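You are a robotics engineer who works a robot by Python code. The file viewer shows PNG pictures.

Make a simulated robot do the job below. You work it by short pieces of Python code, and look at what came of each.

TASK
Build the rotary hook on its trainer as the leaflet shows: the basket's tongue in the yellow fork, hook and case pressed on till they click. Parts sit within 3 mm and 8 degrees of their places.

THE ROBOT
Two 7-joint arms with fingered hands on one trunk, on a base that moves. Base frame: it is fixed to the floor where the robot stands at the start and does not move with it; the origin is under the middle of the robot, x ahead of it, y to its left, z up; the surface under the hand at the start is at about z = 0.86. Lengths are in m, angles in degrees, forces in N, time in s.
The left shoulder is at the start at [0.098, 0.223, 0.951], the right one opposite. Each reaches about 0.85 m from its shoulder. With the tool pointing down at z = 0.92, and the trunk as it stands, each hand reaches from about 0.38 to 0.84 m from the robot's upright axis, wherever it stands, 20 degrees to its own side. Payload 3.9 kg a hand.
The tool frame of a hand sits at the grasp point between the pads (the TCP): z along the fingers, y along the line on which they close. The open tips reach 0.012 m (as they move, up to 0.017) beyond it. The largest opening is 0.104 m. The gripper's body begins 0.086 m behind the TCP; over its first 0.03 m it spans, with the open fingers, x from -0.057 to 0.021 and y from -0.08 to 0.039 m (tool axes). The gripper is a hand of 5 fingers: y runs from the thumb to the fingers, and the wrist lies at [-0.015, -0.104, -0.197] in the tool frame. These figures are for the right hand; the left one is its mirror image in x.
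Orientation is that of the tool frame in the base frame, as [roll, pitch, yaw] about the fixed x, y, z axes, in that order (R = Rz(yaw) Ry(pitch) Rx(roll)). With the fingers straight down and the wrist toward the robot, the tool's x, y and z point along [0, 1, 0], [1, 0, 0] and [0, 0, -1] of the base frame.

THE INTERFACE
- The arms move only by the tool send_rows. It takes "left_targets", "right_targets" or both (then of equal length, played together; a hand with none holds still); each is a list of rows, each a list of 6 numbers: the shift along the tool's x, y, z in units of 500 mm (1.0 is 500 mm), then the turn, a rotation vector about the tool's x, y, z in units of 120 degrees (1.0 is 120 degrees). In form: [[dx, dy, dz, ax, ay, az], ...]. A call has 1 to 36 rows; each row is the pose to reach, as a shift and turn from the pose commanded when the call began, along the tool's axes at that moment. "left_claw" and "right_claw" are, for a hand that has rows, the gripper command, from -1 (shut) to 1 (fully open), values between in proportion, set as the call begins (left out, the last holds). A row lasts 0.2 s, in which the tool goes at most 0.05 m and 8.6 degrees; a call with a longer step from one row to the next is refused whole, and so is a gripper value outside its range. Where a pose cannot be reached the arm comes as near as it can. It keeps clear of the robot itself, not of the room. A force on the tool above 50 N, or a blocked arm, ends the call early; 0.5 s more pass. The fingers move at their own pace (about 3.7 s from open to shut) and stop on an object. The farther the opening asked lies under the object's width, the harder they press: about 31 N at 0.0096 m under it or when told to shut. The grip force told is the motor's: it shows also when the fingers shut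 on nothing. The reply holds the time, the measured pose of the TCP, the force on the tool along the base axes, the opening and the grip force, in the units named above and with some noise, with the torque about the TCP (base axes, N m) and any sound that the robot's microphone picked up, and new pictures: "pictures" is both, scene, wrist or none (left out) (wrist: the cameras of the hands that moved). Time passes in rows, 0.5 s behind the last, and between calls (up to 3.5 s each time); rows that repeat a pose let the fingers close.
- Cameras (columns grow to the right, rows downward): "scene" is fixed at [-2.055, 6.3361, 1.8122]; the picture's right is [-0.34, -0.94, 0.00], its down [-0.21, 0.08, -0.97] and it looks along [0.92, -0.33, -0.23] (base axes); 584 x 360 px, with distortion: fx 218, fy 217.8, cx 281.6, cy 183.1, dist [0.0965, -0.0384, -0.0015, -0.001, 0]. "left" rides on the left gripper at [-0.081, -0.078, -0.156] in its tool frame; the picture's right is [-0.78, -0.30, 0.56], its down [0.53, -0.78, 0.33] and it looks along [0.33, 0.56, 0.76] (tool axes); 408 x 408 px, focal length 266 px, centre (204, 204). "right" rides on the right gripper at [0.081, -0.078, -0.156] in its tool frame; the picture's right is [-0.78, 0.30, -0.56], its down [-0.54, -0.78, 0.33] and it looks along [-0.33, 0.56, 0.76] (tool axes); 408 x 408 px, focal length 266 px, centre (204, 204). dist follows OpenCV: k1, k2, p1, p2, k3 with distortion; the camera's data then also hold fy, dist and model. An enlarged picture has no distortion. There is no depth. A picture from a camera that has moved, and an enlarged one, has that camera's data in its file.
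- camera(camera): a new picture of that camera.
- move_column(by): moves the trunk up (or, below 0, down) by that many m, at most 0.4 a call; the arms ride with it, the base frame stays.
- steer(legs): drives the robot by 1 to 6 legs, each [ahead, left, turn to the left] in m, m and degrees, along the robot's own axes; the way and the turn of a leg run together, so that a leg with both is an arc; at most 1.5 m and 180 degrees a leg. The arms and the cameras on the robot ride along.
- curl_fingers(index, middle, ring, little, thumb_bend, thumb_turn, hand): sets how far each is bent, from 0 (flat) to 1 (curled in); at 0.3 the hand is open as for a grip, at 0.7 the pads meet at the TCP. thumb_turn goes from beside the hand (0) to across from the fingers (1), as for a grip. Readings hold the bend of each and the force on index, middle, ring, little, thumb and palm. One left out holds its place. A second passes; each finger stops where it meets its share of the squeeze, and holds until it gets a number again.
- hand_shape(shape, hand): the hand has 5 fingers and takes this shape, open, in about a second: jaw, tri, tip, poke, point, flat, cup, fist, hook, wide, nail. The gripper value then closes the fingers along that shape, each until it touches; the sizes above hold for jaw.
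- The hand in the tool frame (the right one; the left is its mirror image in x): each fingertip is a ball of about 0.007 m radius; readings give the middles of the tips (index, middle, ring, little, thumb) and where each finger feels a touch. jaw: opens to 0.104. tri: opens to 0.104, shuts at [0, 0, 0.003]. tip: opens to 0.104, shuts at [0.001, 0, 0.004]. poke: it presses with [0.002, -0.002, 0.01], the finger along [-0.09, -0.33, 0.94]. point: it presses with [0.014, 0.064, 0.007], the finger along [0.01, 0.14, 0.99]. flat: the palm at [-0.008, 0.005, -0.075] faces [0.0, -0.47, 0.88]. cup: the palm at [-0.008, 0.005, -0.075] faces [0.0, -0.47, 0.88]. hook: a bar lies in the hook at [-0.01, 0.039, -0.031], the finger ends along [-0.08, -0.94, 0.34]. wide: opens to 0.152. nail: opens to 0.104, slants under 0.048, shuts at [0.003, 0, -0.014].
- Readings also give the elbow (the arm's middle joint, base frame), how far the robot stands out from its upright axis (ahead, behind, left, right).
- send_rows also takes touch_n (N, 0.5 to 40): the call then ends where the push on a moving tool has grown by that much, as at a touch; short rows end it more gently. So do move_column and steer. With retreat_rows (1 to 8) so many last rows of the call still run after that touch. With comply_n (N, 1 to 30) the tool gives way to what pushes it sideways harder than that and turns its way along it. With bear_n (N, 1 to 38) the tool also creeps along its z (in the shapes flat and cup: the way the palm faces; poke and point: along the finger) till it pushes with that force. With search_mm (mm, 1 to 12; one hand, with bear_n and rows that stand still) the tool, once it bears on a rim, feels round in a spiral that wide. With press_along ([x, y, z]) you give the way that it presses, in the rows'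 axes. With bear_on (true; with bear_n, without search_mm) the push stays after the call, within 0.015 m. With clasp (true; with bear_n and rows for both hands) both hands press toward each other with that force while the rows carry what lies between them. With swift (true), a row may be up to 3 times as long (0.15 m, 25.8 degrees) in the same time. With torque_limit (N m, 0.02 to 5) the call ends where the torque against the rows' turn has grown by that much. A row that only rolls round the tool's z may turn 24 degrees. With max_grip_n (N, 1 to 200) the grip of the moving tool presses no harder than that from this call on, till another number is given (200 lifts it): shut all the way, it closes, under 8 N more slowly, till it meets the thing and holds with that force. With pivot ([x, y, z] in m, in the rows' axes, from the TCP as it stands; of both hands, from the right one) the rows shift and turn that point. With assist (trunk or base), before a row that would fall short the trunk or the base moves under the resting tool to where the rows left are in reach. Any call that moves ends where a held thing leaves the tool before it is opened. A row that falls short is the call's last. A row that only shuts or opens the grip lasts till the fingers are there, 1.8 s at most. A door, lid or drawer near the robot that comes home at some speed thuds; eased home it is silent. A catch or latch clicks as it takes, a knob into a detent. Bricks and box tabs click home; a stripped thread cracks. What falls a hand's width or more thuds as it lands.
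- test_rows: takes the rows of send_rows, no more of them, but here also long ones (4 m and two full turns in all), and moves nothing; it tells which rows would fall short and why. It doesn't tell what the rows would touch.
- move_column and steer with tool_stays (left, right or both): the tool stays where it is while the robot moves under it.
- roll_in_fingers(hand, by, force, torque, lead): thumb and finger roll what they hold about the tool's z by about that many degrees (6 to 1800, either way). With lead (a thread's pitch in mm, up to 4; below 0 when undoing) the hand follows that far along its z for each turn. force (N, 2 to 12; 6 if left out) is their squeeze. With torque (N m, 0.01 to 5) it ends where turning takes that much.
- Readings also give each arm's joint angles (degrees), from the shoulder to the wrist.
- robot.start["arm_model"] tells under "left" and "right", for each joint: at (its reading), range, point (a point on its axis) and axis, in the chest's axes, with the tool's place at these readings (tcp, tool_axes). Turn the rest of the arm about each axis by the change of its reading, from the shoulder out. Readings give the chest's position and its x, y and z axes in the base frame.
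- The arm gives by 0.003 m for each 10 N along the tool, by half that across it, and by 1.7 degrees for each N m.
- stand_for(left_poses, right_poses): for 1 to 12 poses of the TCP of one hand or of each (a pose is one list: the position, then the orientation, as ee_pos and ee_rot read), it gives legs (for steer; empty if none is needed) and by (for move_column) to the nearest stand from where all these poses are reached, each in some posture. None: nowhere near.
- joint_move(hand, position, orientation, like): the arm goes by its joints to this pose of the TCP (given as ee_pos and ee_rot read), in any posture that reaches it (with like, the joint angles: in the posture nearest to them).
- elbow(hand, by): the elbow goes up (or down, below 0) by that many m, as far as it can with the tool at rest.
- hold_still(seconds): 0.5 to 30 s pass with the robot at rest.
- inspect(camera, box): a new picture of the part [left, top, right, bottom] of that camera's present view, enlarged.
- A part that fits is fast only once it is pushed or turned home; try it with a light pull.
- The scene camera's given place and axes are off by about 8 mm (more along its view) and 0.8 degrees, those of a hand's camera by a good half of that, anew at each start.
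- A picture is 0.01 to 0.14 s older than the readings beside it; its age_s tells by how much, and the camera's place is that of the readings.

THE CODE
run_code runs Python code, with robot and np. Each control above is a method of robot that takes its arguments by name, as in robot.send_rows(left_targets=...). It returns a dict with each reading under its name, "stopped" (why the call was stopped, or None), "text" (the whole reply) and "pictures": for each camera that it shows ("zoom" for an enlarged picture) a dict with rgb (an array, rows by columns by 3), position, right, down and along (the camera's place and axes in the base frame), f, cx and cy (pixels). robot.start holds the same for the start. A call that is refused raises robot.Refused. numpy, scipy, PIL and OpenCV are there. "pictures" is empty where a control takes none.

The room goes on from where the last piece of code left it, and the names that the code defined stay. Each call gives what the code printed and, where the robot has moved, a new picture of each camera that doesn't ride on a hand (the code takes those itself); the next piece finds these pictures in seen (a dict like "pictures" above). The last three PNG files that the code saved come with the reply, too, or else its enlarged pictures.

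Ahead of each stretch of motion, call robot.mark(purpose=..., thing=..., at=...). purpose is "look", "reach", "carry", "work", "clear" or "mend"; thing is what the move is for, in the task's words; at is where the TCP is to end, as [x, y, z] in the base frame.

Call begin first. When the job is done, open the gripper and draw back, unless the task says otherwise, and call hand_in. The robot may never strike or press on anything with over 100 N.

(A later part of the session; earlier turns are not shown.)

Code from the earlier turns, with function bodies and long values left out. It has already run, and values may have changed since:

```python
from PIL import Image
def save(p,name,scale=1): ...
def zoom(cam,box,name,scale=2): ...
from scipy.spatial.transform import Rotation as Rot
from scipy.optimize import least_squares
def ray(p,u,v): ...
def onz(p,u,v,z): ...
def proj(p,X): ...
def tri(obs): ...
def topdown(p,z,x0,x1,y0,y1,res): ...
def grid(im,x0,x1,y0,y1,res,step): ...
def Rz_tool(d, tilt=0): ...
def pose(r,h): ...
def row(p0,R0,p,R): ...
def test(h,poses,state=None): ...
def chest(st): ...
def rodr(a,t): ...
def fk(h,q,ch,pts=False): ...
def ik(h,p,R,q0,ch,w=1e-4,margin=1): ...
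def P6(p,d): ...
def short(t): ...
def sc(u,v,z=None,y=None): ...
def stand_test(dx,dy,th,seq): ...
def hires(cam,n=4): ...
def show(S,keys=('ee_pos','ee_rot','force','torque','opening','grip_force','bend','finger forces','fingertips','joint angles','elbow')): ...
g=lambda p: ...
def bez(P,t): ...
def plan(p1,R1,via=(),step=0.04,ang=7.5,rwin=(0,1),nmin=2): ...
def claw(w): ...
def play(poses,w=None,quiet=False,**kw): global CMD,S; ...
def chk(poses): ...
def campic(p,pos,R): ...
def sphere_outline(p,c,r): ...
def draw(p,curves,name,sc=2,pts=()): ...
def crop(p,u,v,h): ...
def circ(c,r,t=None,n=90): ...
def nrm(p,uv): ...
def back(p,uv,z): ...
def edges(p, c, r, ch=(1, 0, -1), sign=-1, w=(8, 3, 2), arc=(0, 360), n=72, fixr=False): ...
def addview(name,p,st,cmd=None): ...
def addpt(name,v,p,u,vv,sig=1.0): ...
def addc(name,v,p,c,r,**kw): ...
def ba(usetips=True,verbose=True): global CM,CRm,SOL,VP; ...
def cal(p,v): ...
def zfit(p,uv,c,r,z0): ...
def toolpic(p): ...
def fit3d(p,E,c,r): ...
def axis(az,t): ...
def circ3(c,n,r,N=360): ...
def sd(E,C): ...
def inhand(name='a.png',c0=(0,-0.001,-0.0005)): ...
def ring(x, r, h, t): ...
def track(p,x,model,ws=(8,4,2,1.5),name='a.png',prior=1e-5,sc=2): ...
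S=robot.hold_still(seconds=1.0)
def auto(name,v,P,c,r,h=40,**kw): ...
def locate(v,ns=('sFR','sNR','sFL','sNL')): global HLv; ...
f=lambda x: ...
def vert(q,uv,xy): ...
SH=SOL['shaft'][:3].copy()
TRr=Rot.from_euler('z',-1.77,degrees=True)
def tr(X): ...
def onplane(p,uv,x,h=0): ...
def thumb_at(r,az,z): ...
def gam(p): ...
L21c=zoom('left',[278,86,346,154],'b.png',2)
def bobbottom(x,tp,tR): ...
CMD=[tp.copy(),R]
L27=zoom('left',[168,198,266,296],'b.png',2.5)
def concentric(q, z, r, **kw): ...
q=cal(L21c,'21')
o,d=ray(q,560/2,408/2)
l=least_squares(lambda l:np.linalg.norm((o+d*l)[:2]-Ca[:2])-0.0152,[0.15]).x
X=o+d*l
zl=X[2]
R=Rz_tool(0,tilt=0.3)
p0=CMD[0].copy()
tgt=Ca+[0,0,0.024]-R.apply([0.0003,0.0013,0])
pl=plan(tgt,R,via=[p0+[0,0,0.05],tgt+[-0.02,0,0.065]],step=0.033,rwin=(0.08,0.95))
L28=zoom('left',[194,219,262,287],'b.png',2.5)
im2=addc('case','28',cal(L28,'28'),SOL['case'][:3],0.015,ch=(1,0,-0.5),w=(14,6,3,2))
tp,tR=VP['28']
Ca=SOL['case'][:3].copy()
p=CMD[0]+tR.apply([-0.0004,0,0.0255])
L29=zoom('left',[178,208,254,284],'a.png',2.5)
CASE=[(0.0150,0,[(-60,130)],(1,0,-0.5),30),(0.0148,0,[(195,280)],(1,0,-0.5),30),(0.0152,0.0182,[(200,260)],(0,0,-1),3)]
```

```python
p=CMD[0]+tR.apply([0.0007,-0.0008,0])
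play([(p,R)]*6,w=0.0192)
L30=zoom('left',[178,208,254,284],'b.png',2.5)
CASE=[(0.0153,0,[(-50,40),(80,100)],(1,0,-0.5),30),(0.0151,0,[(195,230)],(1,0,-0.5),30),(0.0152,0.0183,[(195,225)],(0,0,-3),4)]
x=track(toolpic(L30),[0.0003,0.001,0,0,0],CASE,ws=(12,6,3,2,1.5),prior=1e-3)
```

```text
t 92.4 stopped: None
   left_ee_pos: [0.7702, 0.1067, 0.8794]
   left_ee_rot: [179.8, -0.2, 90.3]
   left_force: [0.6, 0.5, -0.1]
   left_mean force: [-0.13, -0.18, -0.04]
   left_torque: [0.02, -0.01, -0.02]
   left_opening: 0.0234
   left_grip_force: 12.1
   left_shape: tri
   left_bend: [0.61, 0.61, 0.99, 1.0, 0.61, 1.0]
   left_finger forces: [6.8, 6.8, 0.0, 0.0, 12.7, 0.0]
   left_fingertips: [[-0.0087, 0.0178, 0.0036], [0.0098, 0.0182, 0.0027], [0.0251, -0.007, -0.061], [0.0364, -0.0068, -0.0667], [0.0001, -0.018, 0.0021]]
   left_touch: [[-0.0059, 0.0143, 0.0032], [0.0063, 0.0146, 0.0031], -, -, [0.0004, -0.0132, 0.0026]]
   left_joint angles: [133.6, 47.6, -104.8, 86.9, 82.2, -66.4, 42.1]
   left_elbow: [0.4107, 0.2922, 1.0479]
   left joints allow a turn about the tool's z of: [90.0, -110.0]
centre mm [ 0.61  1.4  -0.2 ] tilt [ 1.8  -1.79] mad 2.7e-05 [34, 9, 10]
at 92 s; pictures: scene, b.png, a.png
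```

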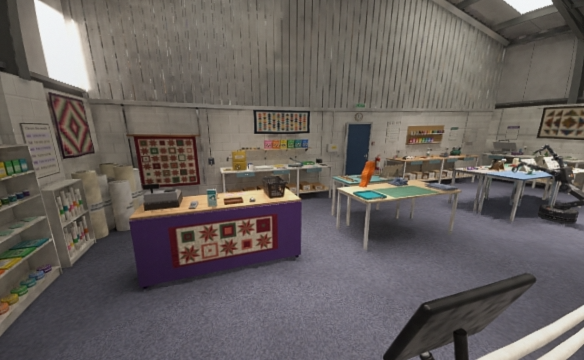

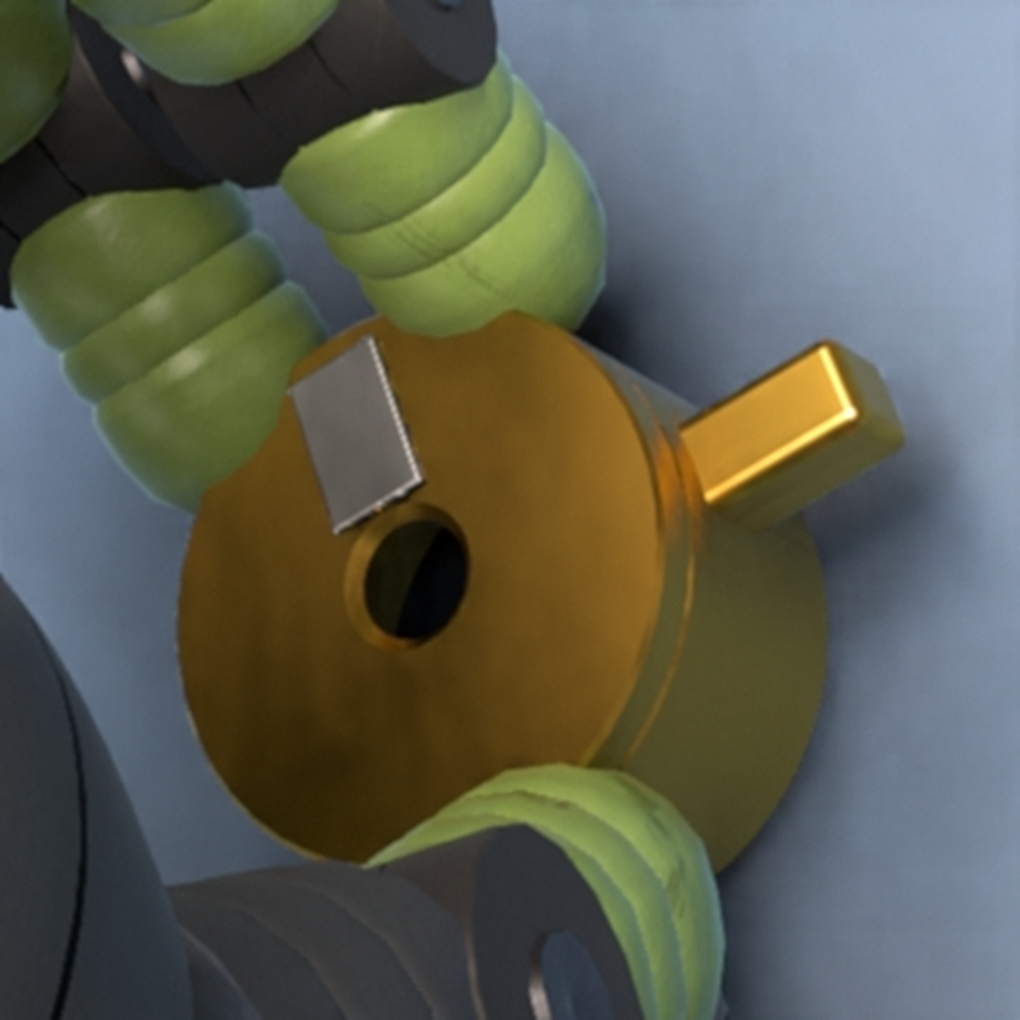

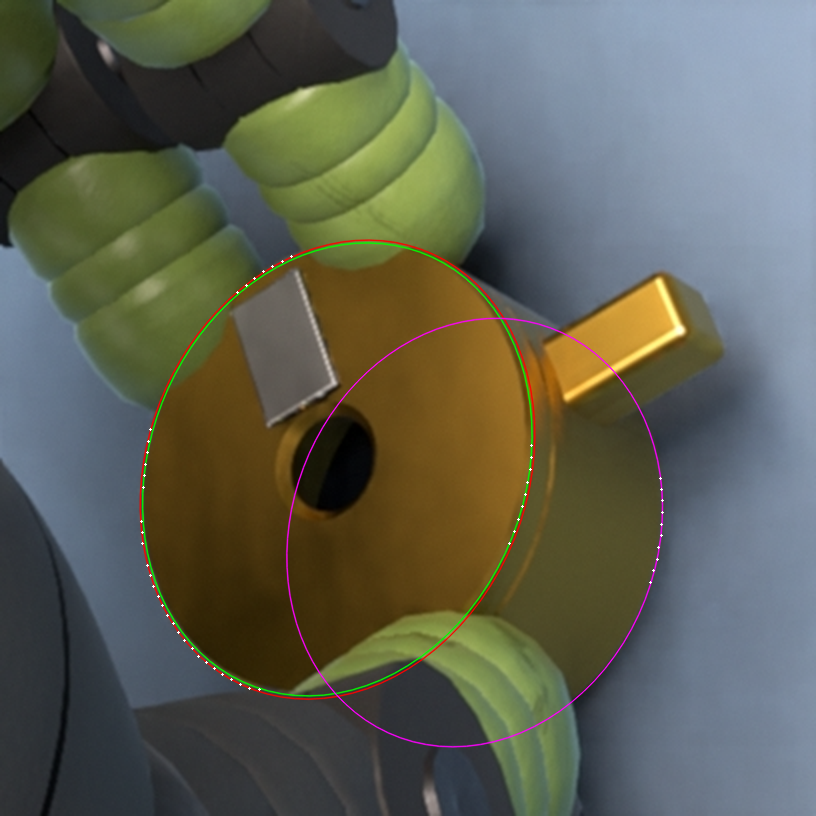

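```python
R=Rz_tool(-91.5)
tgt=np.r_[SH[:2],0.964]-R.apply([0.0007,0.0014,0])
pl=plan(tgt,R,via=[CMD[0]+[0,0,0.06],[0.66,0.10,0.985]],step=0.033,ang=8,rwin=(0.04,0.98))
t=chk(pl);print(np.array([p for p,_ in pl[-6:]]),t)
robot.mark(purpose='carry',thing='case',at=[SH[0],SH[1],0.942])
play(pl)
L31=zoom('left',[178,208,254,284],'b.png',2.5)
L31w=zoom('left',[180,204,284,308],'c.png',2.5)
x=track(toolpic(L31),[0.0007,0.0014,0,0,0],CASE[:2],ws=(8,5,3,2,1.5),prior=1e-3)
tp,tR=locate('31')
```

```text
[[0.6135 0.0997 0.9684]
 [0.5918 0.0989 0.9691]
 [0.5702 0.0982 0.9685]
 [0.5485 0.0976 0.9668]
 [0.5342 0.0973 0.9651]
 [0.527  0.0971 0.964 ]] every row is in reach
t 96.0 stopped: None
   left_ee_pos: [0.5273, 0.0977, 0.9648]
   left_ee_rot: [-179.4, -0.3, -1.7]
   left_force: [-0.1, -0.5, -0.1]
   left_torque: [0.0, 0.0, -0.01]
   left_opening: 0.0238
   left_grip_force: 15.2
   left_shape: tri
   left_bend: [0.62, 0.61, 1.0, 1.0, 0.61, 1.0]
   left_finger forces: [6.8, 6.7, 0.0, 0.0, 12.5, 0.1]
   left_fingertips: [[-0.0087, 0.0178, 0.0036], [0.0088, 0.0188, 0.003], [0.0254, -0.0039, -0.0653], [0.0371, -0.0052, -0.0694], [0.0001, -0.0185, 0.0025]]
   left_touch: [[-0.0064, 0.0145, 0.0029], [0.0072, 0.0153, 0.003], -, -, [0.0003, -0.0134, 0.0027]]
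   left_joint angles: [135.8, 67.2, -83.9, 102.2, 136.0, -92.5, -44.0]
   left_elbow: [0.324, 0.3546, 1.018]
   left joints allow a turn about the tool's z of: [110.0, -190.0]
centre mm [3.21 3.06 4.57] tilt [-0.78  3.75] mad 1.9e-05 [22, 5]
31 [0.526  0.0973 0.9641] [0.5273 0.0977 0.9648] [-179.4723   -0.4045   -1.5807] [-179.4   -0.3   -1.7] [0.527  0.0971 0.964 ]
located 3 screws [0.5266 0.0976 0.9644] [-179.42   -0.37   -1.56] cost 1.2
at 96 s; pictures: scene, b.png, c.png, a.png
```

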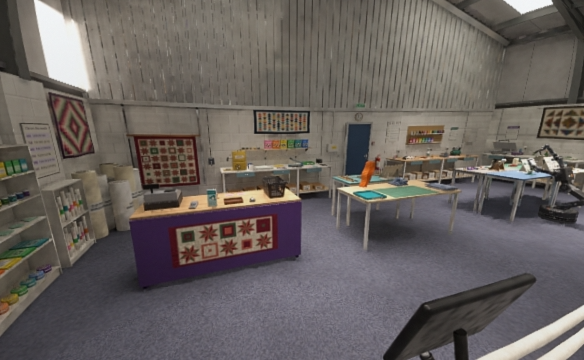

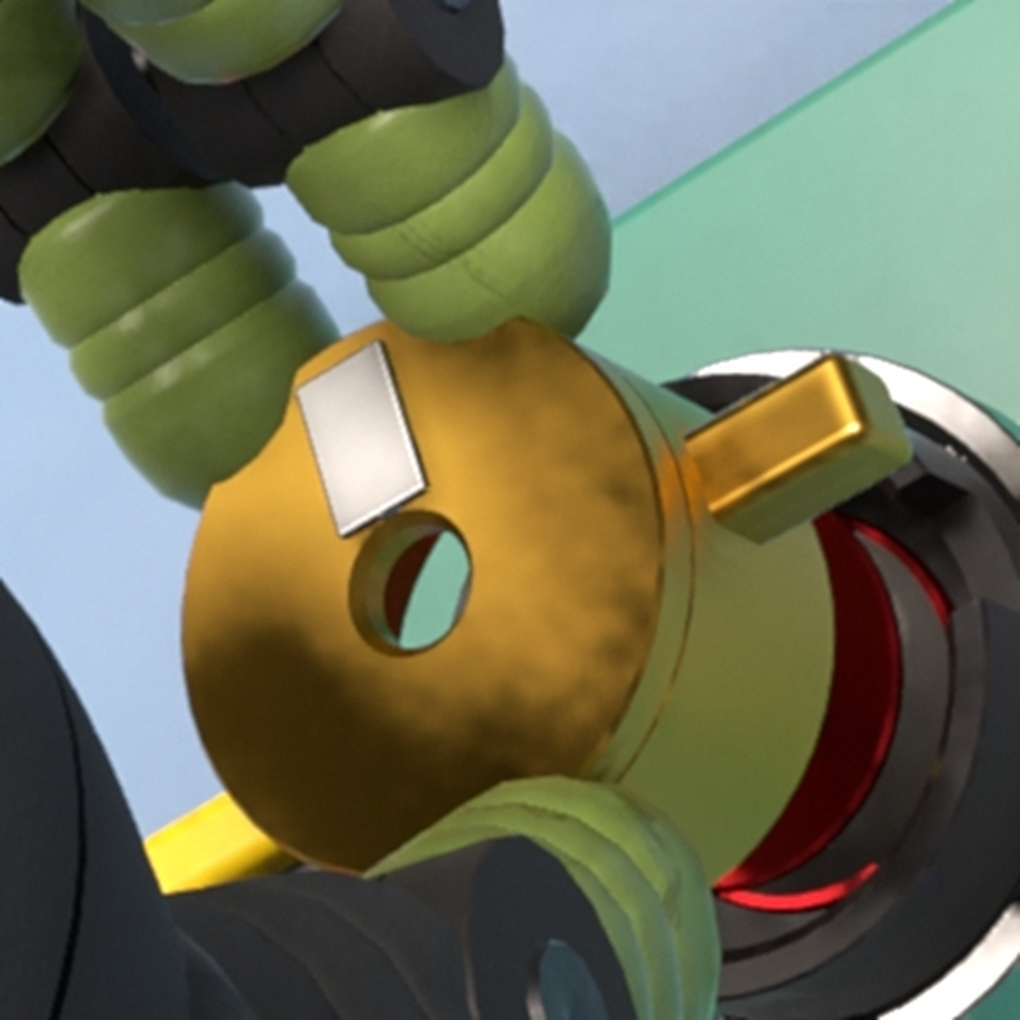

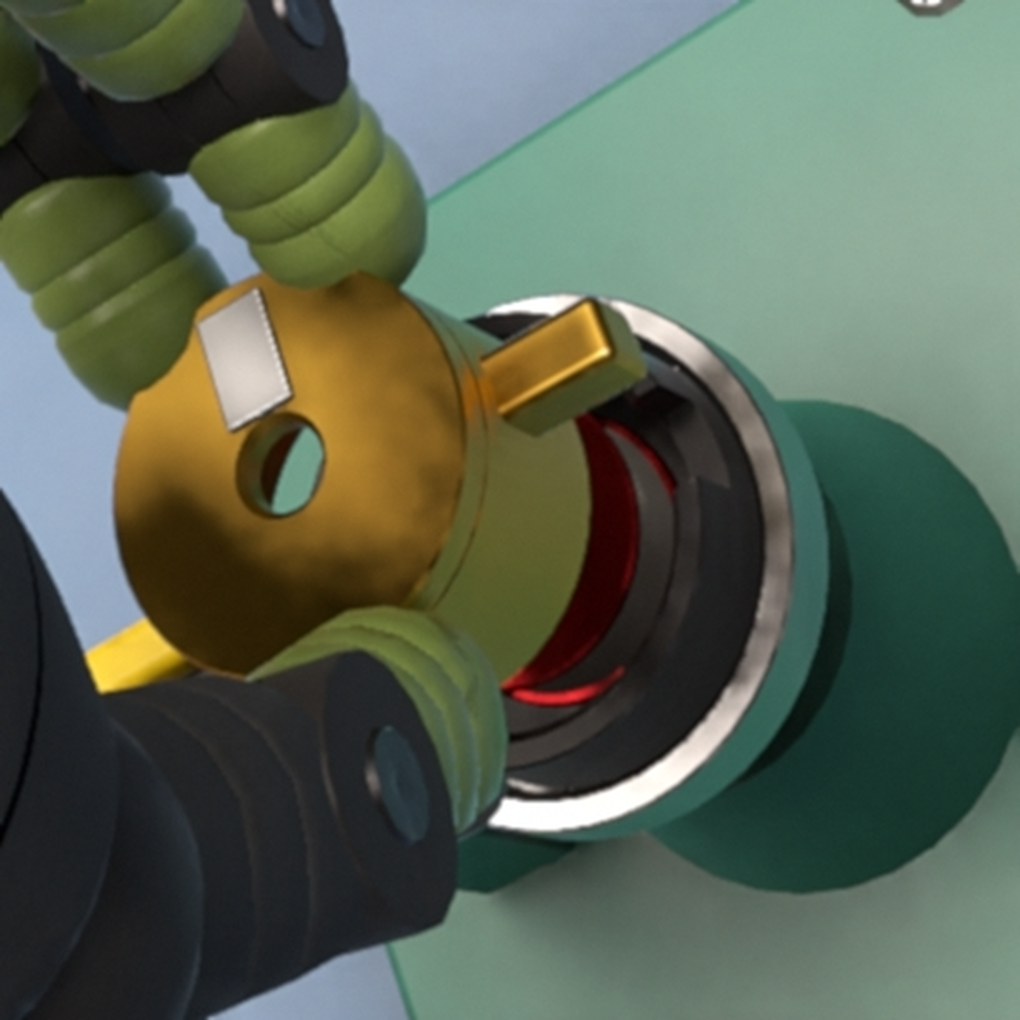

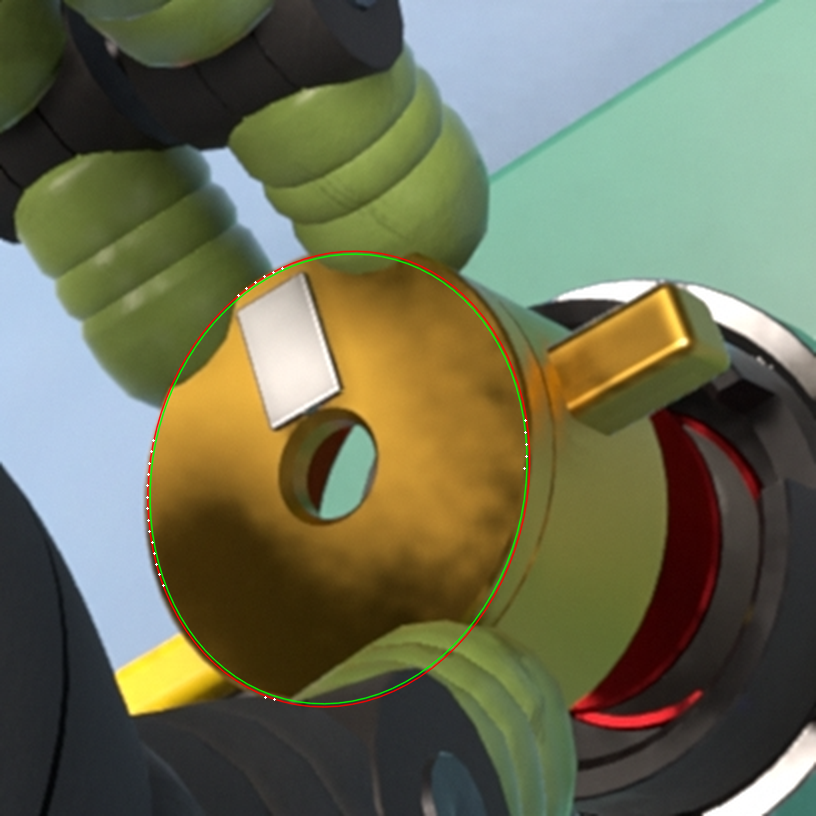

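```python
def casefit(L,top,bot,z0):
    q=toolpic(L);top=np.array(top)/2.5;bot=np.array(bot)/2.5
    def f(x):
        return np.r_[[np.linalg.norm(onplane(q,u,x)-x[:3])-0.01515 for u in top],[np.linalg.norm(onplane(q,u,x,0.0183)-ring(x,0,0.0183,np.array([0.]))[0][0])-0.01525 for u in bot],(x[2]-z0)*0.3]
    s=least_squares(f,[0,0.001,0,0,0],x_scale=[1e-3]*3+[.03]*2);print((s.x[:3]*1e3).round(2),np.degrees(s.x[3:]).round(2),(s.fun*1e3).round(2));return s.x
casefit(L30,[(177,630),(190,530),(200,750),(260,830),(330,860),(350,328),(560,326),(620,390),(660,500),(655,620),(600,745)],[(826,620),(815,540),(810,720),(770,810),(730,865)],0)
x=casefit(L31,[(182,630),(200,520),(205,755),(260,835),(330,870),(355,331),(560,332),(620,393),(660,500),(655,620),(603,745)],[(833,640),(818,530),(822,720),(780,810),(730,875)],0.0003)
def report():
    print('top',tr(tp+tR.apply(x[:3])),'bottom',tr(tp+tR.apply(ring(x,0,0.0183,np.array([0.]))[0][0])))
    for uv in [(686,437),(832,357),(712,515),(861,431)]: print('lug',tr(tp+tR.apply(onplane(toolpic(L31),np.array(uv)/2.5,x,0.0055))))
report()
q=cal(gam(L31w),'31')
c,r,E=edges(q,np.r_[SH[:2],0.9305],0.0188,ch=(1,1,1),w=(3,2),arc=(70,160),fixr=True);print('basket',tr(c),len(E))
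print('hook',concentric(q,0.9228,0.02016,ch=(1,1,1),sign=1,w=(4,2),arc=(80,220),fixr=True))
for uv in [(983,598),(925,470)]: print('notch',tr(back(cal(L31,'31'),np.array(uv)/2.5,0.9305)[0]))
```

```text
[ 0.65  1.52 -0.27] [ 1.73 -1.54] [-0.1  -0.01  0.11  0.19 -0.09 -0.02  0.2  -0.02 -0.05  0.02  0.07 -0.03  0.18 -0.24 -0.11  0.19 -0.08]
[ 0.57  1.05 -0.45] [ 0.28 -1.73] [-0.06  0.03  0.06  0.24  0.07  0.04  0.13  0.06  0.04 -0.02 -0.01 -0.06  0.19 -0.03 -0.13  0.11 -0.22]
top [ -0.5595   0.8607 964.8357] bottom [ -0.3554   1.5987 946.5517]
lug [-15.7154  -0.9828 959.0873]
lug [-24.8786  -0.6297 958.9992]
lug [-15.5113   3.674  959.2775]
lug [-24.7819   3.8334 959.1805]
basket [ -0.2583  -0.209  930.5   ] 5
hook (array([  0.012 ,   0.0125, 923.7636]), np.float64(20.06), array([  0.4065,  -0.3679, 922.8   ]))
notch [-17.6394   3.5493 930.5   ]
notch [-17.5707  -5.0772 930.5   ]
at 96 s; pictures: none, as the robot has not moved
```

```python
CASE2=[(0.01525,0,[(-45,35),(82,98)],None,30),(0.0150,0,[(150,235)],None,2),(0.01525,0.0181,[(200,275)],None,30)]+[(0.01525,h,[(135,139)],None,3) for h in (0.003,0.005,0.007,0.009,0.011)]
ims=[]
for L,x0 in [(L29,[0.00095,0,0,0,0]),(L30,[0.0007,0.0015,0,0,0]),(L31,[0.0007,0.0012,0,0,0])]:
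    xx=track(toolpic(gam(L)),x0,CASE2,ws=(4,3,2,2,1.5),prior=1e-4,name='a.png');ims.append(np.array(Image.open('a.png'))[200:800,100:760])
    xx[:3]=CM+(xx[:3]-CM)*(0.0002-CM[2])/(xx[2]-CM[2]);print('  at z=0.2:',xx[:3]*1e3)
Image.fromarray(np.hstack(ims)).save('a.png')
x=xx;report()
```

```text
centre mm [0.82 0.23 0.15] tilt [0.12 0.38] mad 2.7e-05 [33, 29, 19, 1, 0, 1, 2, 2]
  at z=0.2: [0.8466 0.2515 0.2   ]
centre mm [0.57 1.58 0.05] tilt [ 1.62 -1.33] mad 3.4e-05 [30, 26, 21, 2, 2, 1, 1, 1]
  at z=0.2: [0.6422 1.6552 0.2   ]
centre mm [ 0.33  0.88 -0.49] tilt [ 0.62 -1.52] mad 2.6e-05 [32, 29, 21, 2, 2, 2, 2, 2]
  at z=0.2: [0.6767 1.2259 0.2   ]
top [ -0.4487   0.6893 964.1896] bottom [ -0.1344   1.3607 945.9046]
lug [-15.4207  -1.3409 958.3531]
lug [-24.6059  -1.0141 958.2072]
lug [-15.2092   3.3298 958.5282]
lug [-24.5032   3.4637 958.3734]
at 96 s; pictures: a.png
```

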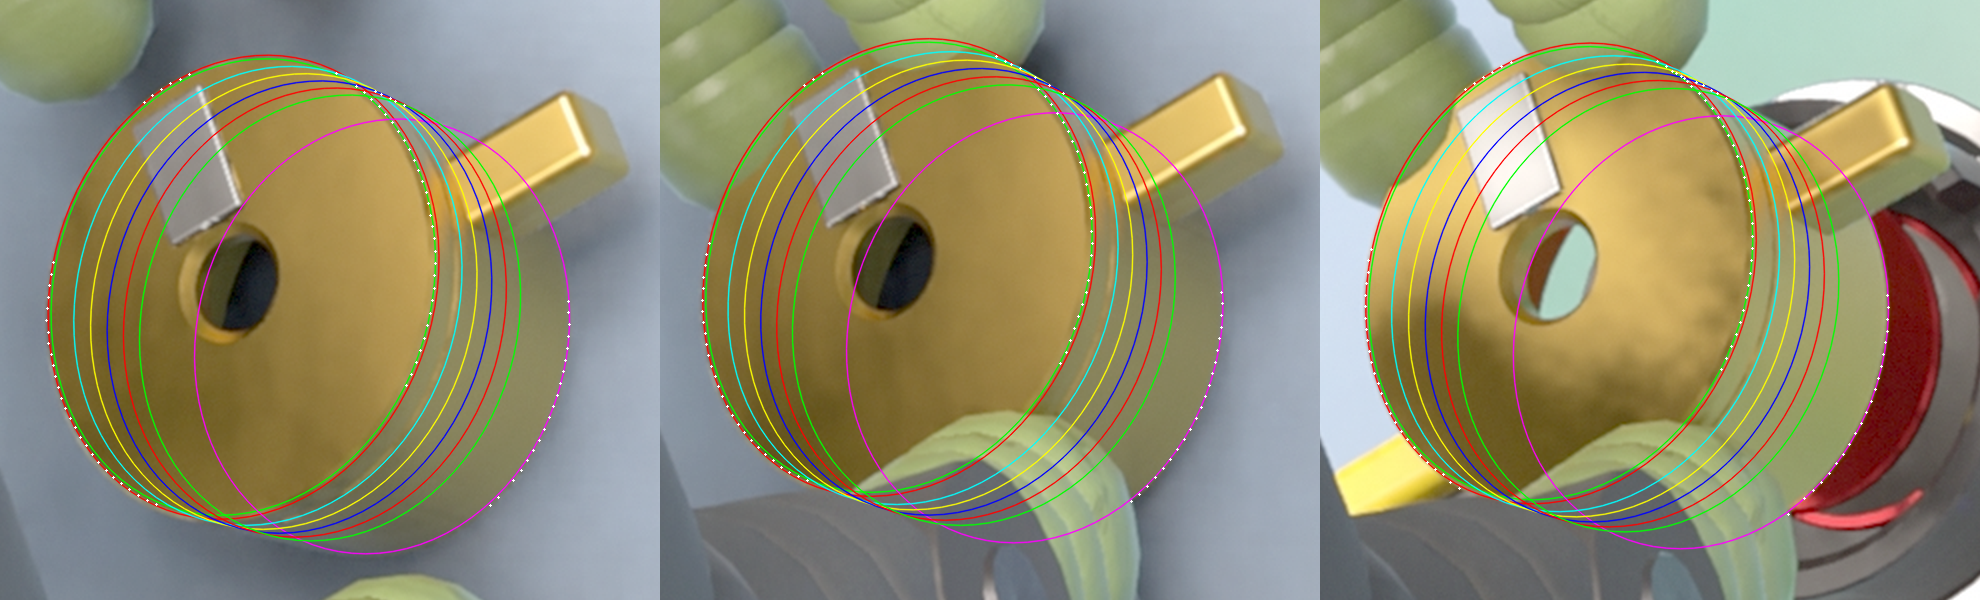

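```python
def correct(x,tp,tR,h,want,dyaw=0):
    n=ring(x,0,h,np.array([0.]));bt=n[0][0];dn=tR.apply(n[1]);rv=np.cross(dn,[0,0,-1.])
    dR=Rot.from_euler('z',dyaw,degrees=True)*Rot.from_rotvec(rv)
    newp=want-(dR*tR).apply(bt);return CMD[0]+newp-tp,dR*CMD[1]
W=lambda a,b,z:np.r_[SH[:2],0]+TRr.apply([a*1e-3,b*1e-3,z*1e-3])
p,R=correct(x,tp,tR,0.0183,W(0.1,-0.1,933),1.0)
play([(p+[0,0,0.008],R),(p+[0,0,0.003],R),(p,R)],quiet=True)
L32=zoom('left',[178,208,254,284],'b.png',2.5)
x=track(toolpic(gam(L32)),x,CASE2,ws=(4,3,2,2,1.5),prior=1e-4);x[:3]=CM+(x[:3]-CM)*(0.0002-CM[2])/(x[2]-CM[2])
tp,tR=locate('32');report();print(S['left_force'])
```

```text
centre mm [ 0.26  0.83 -0.26] tilt [ 1.06 -1.34] mad 3.5e-05 [33, 15, 21, 0, 1, 1, 1, 0]
32 [0.5261 0.0957 0.9518] [0.5264 0.0966 0.9512] [178.1942   0.6157  -0.3891] [178.2   0.5  -0.4] [0.5276 0.0963 0.9511]
located 3 screws [0.5263 0.0962 0.9515] [178.21   0.56  -0.39] cost 0.1
top [ -0.8737  -0.6323 951.296 ] bottom [ -0.7111  -0.7747 932.9973]
lug [-15.6572  -3.4252 945.686 ]
lug [-24.8305  -3.3266 945.6037]
lug [-15.5348   1.2486 945.6507]
lug [-24.8138   1.1536 945.569 ]
[0.0, 0.5, -0.5]
at 97 s; pictures: scene, b.png, a.png
```

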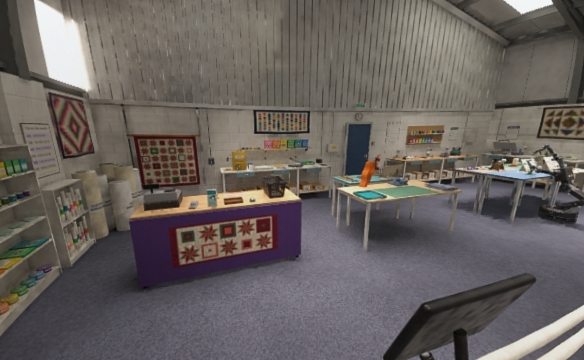

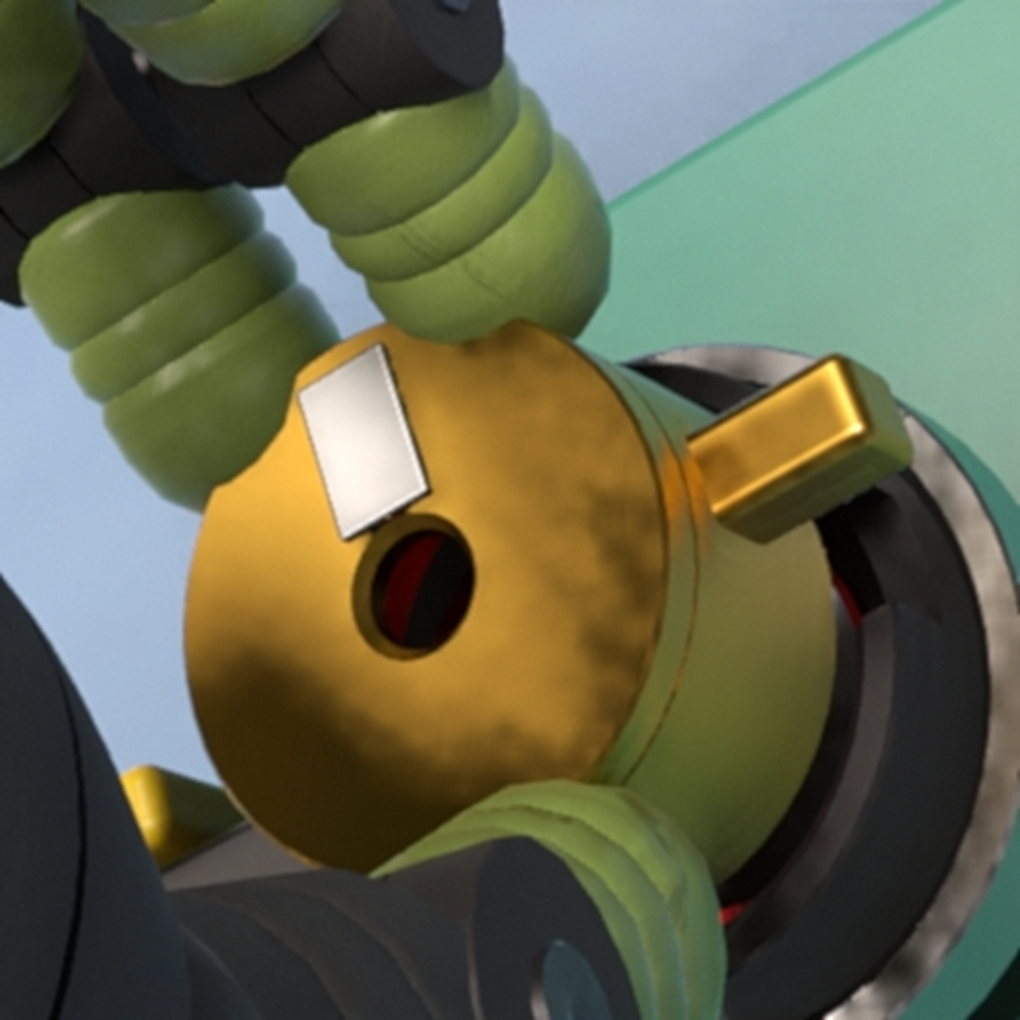

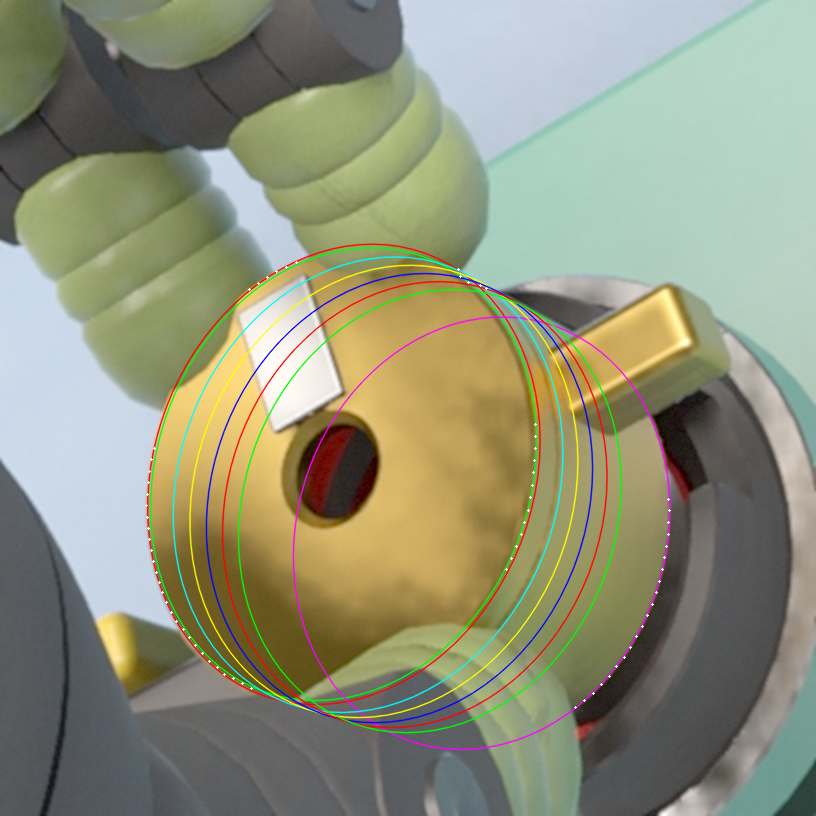

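```python
p0=CMD[0]+[0.0007,0.0006,0]
play([(p0+[0,0,-z],R) for z in (0.0005,0.002,0.0035,0.005,0.007,0.009,0.0105,0.012)],touch_n=3)
L33=zoom('left',[178,208,254,284],'b.png',2.5)
x=track(toolpic(gam(L33)),x,CASE2,ws=(6,3,2,2,1.5),prior=1e-4);x[:3]=CM+(x[:3]-CM)*(0.0002-CM[2])/(x[2]-CM[2])
tp,tR=locate('33');report()
```

```text
t 98.8 stopped: None
   left_ee_pos: [0.5288, 0.0972, 0.9417]
   left_ee_rot: [178.1, 0.4, -0.4]
   left_force: [0.2, 1.4, 2.1]
   left_torque: [-0.02, -0.02, 0.04]
   left_opening: 0.0241
   left_grip_force: 16.2
   left_shape: tri
   left_bend: [0.62, 0.62, 1.0, 1.0, 0.61, 1.0]
   left_finger forces: [6.9, 9.5, 0.0, 0.1, 13.8, 0.0]
   left_fingertips: [[-0.009, 0.0182, 0.0029], [0.0086, 0.0184, 0.0024], [0.0254, -0.0039, -0.0653], [0.0371, -0.0052, -0.0694], [0.0001, -0.0185, 0.0025]]
   left_touch: [[-0.0069, 0.0143, 0.0032], [0.007, 0.0138, 0.0035], -, -, [-0.0007, -0.0142, 0.0033]]
   left_joint angles: [132.2, 69.6, -84.2, 104.3, 135.7, -88.8, -45.1]
   left_elbow: [0.3217, 0.3627, 1.0038]
   left joints allow a turn about the tool's z of: [120.0, -220.0]
centre mm [2.73 2.92 3.57] tilt [-1.97 -0.47] mad 3.3e-05 [33, 6, 17, 0, 1, 2, 1, 0]
33 [0.5284 0.0953 0.942 ] [0.5288 0.0972 0.9417] [178.2038   0.541   -0.3771] [178.1   0.4  -0.4] [0.5283 0.0969 0.9391]
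located 3 screws [0.5283 0.0959 0.9409] [178.16   0.48  -0.37] cost 1.9
top [  1.6202  -0.9413 940.7146] bottom [  0.8498  -1.3982 922.4365]
lug [-14.0278  -3.1555 935.9229]
lug [-23.3181  -2.8076 936.3058]
lug [-13.8738   1.452  935.8012]
lug [-23.2772   1.5984 936.1939]
at 99 s; pictures: scene, b.png, a.png
```

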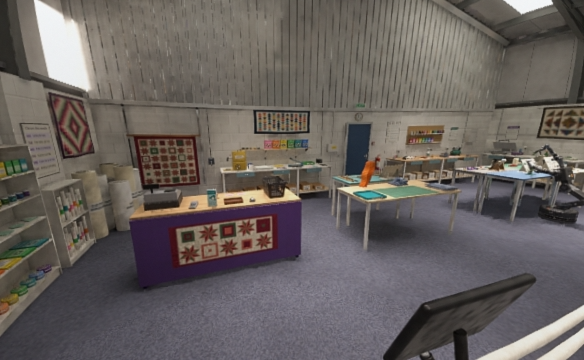

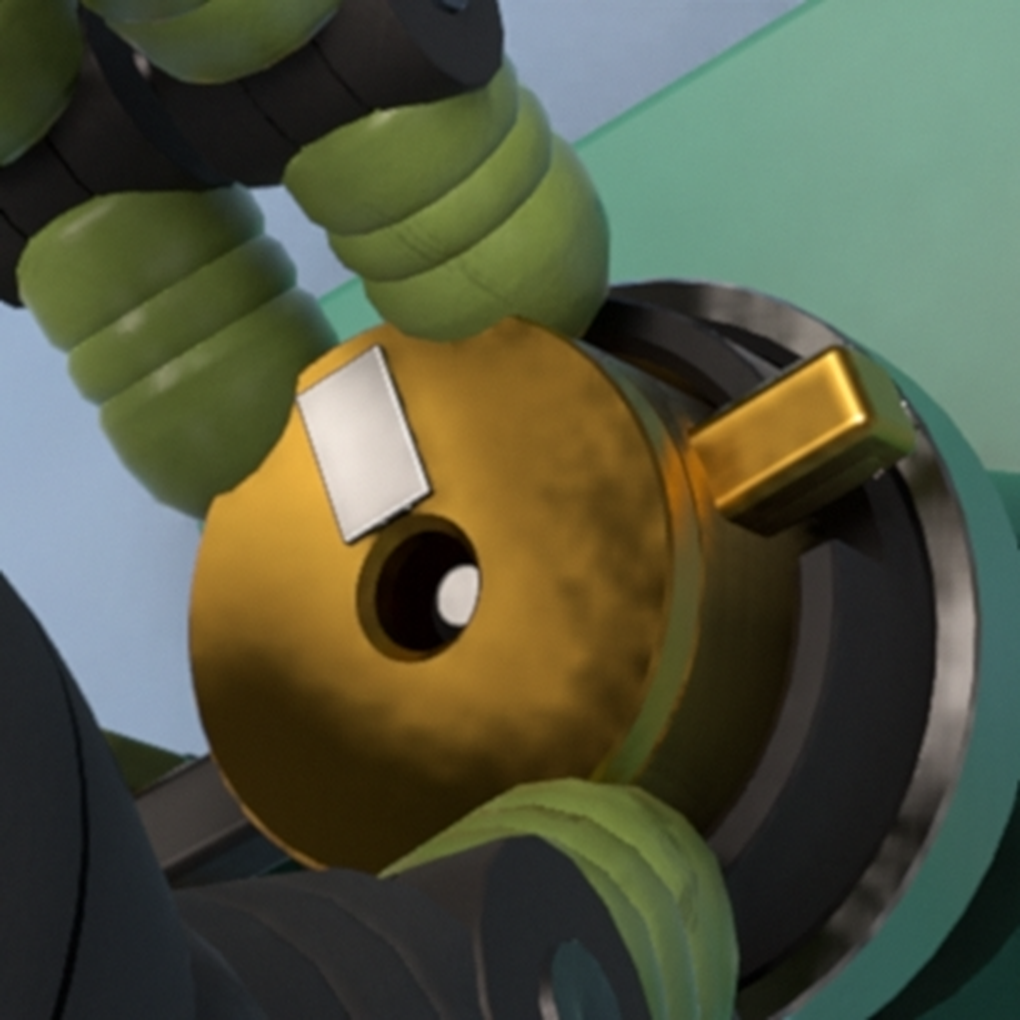

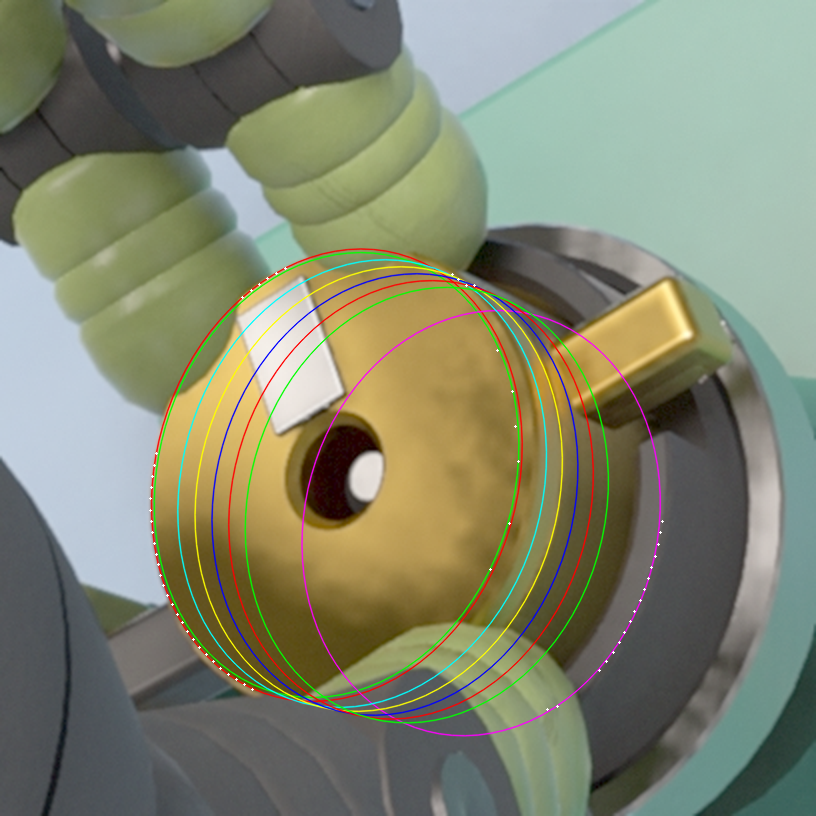

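```python
robot.mark(purpose='clear',thing='case',at=[SH[0],SH[1],0.955])
p=CMD[0]+[-0.0005,0.0002,0.0012]
play([(p,R)],w=0.0252,quiet=True);print(S['left_opening'],S['left_finger forces'],S['stopped'],S.get('heard'))
play([(p+[0,0,0.0008],R)],w=0.033)
L34=zoom('left',[174,204,262,292],'b.png',2.5)
tp,tR=locate('34')
```

```text
0.0257 [0.4, 2.0, 0.1, 0.0, 1.2, 0.0] None None
t 100.5 stopped: None
   left_ee_pos: [0.5273, 0.0964, 0.9425]
   left_ee_rot: [178.3, 0.6, -0.5]
   left_force: [-0.6, 0.4, -0.2]
   left_torque: [0.0, 0.03, 0.02]
   left_opening: 0.0339
   left_grip_force: 0.0
   left_shape: tri
   left_bend: [0.58, 0.58, 0.98, 0.99, 0.56, 1.0]
   left_finger forces: [0.0, 0.0, 0.1, 0.1, 0.0, 0.1]
   left_fingertips: [[-0.0088, 0.0228, 0.0037], [0.0089, 0.0226, 0.0036], [0.0248, -0.0058, -0.0597], [0.0367, -0.0079, -0.0649], [0.0003, -0.025, 0.0019]]
   left_joint angles: [132.3, 69.6, -84.1, 104.4, 135.8, -89.0, -44.9]
   left_elbow: [0.3217, 0.3627, 1.0038]
   left joints allow a turn about the tool's z of: [120.0, -220.0]
34 [0.5274 0.0963 0.9418] [0.5273 0.0964 0.9425] [178.2704   0.6399  -0.349 ] [178.3   0.6  -0.5] [0.5278 0.0971 0.9411]
located 3 screws [0.5272 0.0959 0.9418] [178.28   0.63  -0.39] cost 0.7
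at 100 s; pictures: scene, b.png
```

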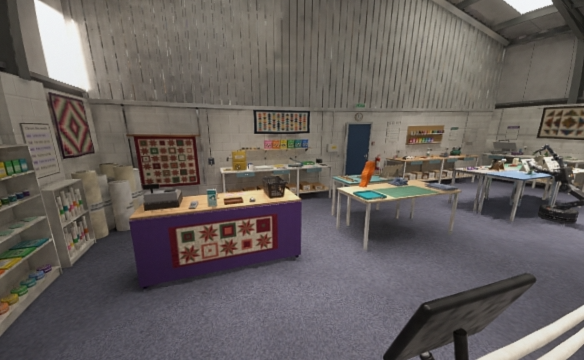

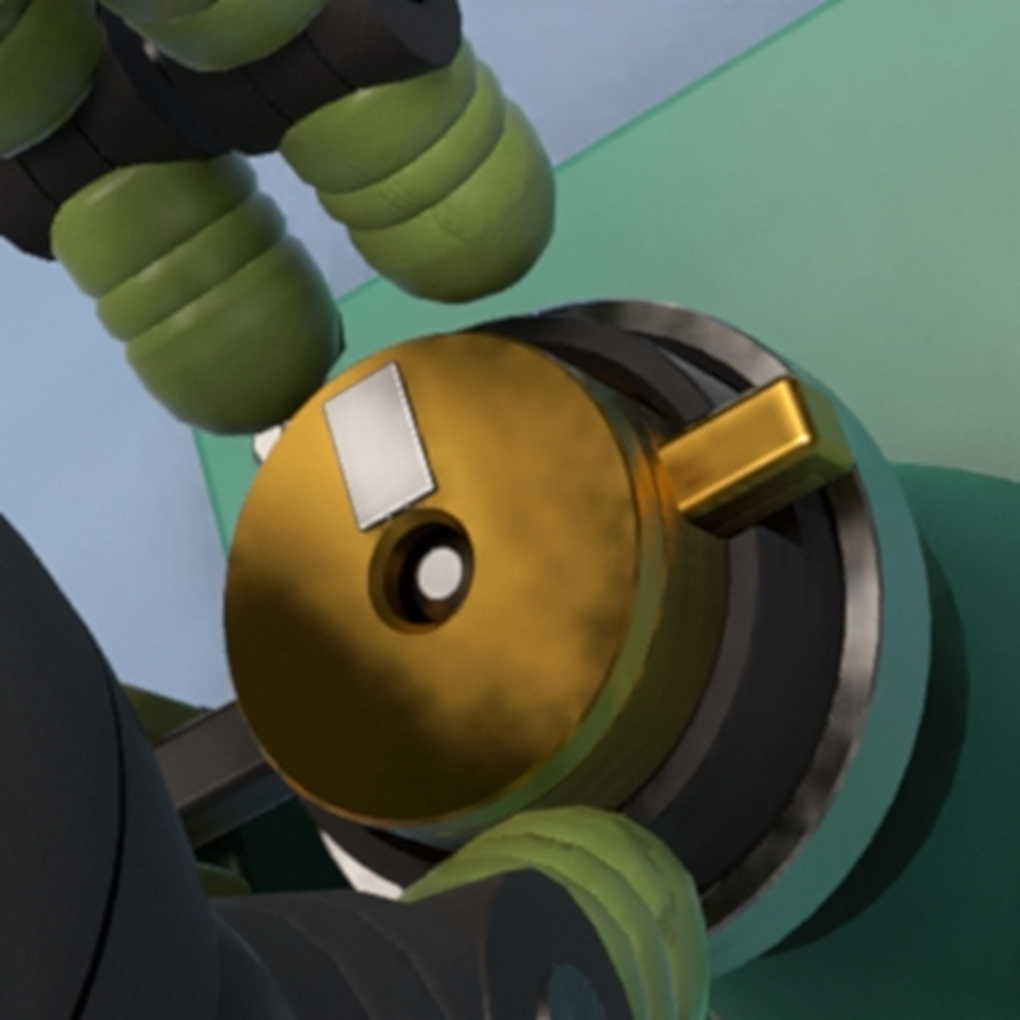

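```python
def casetop(L,v):
    q=cal(gam(L),v)
    print('case',concentric(q,0.939,0.0153,ch=(1,0,-0.5),w=(8,3,2),arc=(-100,-5),fixr=True))
    q=cal(L,v)
    print('post',concentric(q,0.9375,0.0015,ch=(0,0.5,1),w=(8,3,2)))
casetop(L34,'34')
Lz=zoom('left',[220,228,256,264],'a.png',2);save(gam(Lz),'a.png',2.5)
q=cal(L34,'34')
print('hole',tr(vert(q,(422/2.5,570/2.5),SH)))
for z in (0.934,):
    for uv in [(660,447),(790,378),(684,514),(813,440)]: print('lug',tr(back(q,np.array(uv)/2.5,z)[0]))
```

```text
case (array([ -0.2525,  -0.2455, 940.1418]), np.float64(15.19), array([  0.3238,  -0.8384, 939.    ]))
post (array([ -0.0408,  -0.0399, 938.6119]), np.float64(1.6), array([  0.5165,  -0.6102, 937.5   ]))
hole [  0.1235   0.1212 940.472 ]
lug [-14.7517  -2.5751 934.    ]
lug [-24.2084  -2.3407 934.    ]
lug [-14.7322   2.1346 934.    ]
lug [-24.1137   1.9672 934.    ]
at 100 s; pictures: a.png
```

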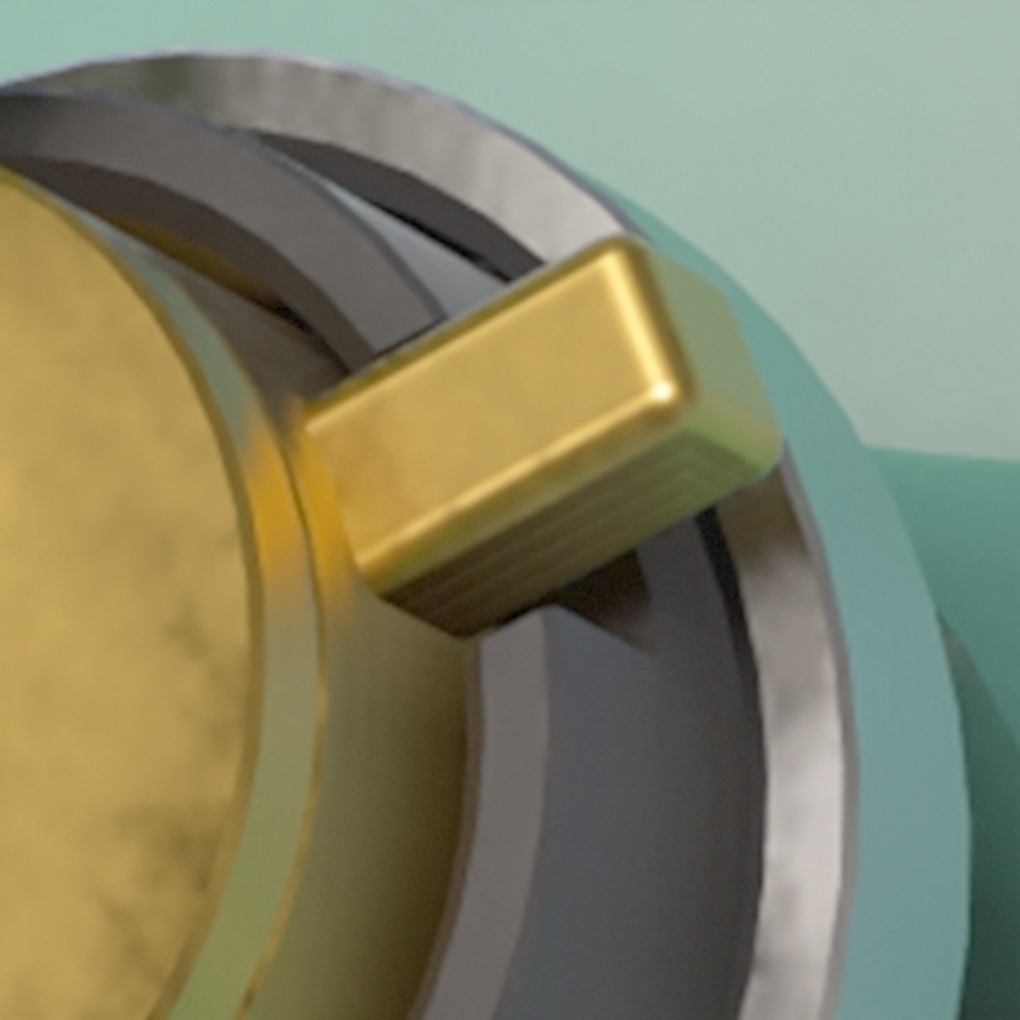

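```python
robot.mark(purpose='work',thing='case',at=[SH[0],SH[1],0.949])
off=CMD[0]-tp
R2=Rz_tool(-90.5,tilt=2.0);ptop=np.r_[SH[:2],0.957]+off+R2.apply([0,0.001,0])
play([(CMD[0]+[0,0,0.007],R),(ptop,R2)],quiet=True)
play([(ptop,R2)],w=0.002,quiet=True);print(S['left_opening'],S['left_fingertips'],S['left_force'])
if S['left_opening']<0.008:
    play([(ptop+[0,0,-z],R2) for z in (0.003,0.005,0.0065,0.008,0.0095,0.011,0.012,0.013,0.014)],touch_n=13)
L35=zoom('left',[174,204,272,302],'b.png',2.5)
tp,tR=locate('35')
```

```text
0.0 [[-0.0089, 0.0022, 0.0044], [0.0094, 0.0021, 0.0027], [0.0246, -0.007, -0.0573], [0.036, -0.0086, -0.0627], [0.0002, -0.0038, 0.0014]] [0.5, 0.2, 0.3]
t 105.9 stopped: stopped in row 9 (left hand): the force on the tool changed by as much as was asked; the commanded pose now lies on the row's line, as far along as the tool got
   left_ee_pos: [0.5291, 0.0946, 0.9489]
   left_ee_rot: [-178.0, -0.4, -0.2]
   left_force: [-1.8, -0.4, 2.6]
   left_torque: [-0.02, 0.03, -0.01]
   left_opening: 0.0
   left_grip_force: 31.3
   left_shape: tri
   left_bend: [0.71, 0.72, 1.0, 1.0, 0.74, 1.0]
   left_finger forces: [0.1, 0.0, 0.0, 0.0, 0.0, 0.0]
   left_fingertips: [[-0.0084, 0.0018, 0.0035], [0.0089, 0.0001, 0.0013], [0.0251, -0.0037, -0.065], [0.0366, -0.0067, -0.0696], [0.0, -0.0004, 0.0005]]
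   left_joint angles: [134.0, 67.4, -84.0, 104.2, 133.6, -90.8, -42.7]
   left_elbow: [0.3247, 0.3589, 1.0131]
   left joints allow a turn about the tool's z of: [120.0, -220.0]
   heard: snap
   stopped in row 9 (left hand): the force on the tool changed by as much as was asked; the commanded pose now lies on the row's line, as far along as the tool got
35 [0.5284 0.0947 0.9492] [0.5291 0.0946 0.9489] [-177.9578   -0.2887   -0.2236] [-178.    -0.4   -0.2] [0.5291 0.0946 0.9489]
located 3 screws [0.5281 0.0946 0.9499] [-178.     -0.31   -0.22] cost 2.0
at 106 s; pictures: scene, b.png
```

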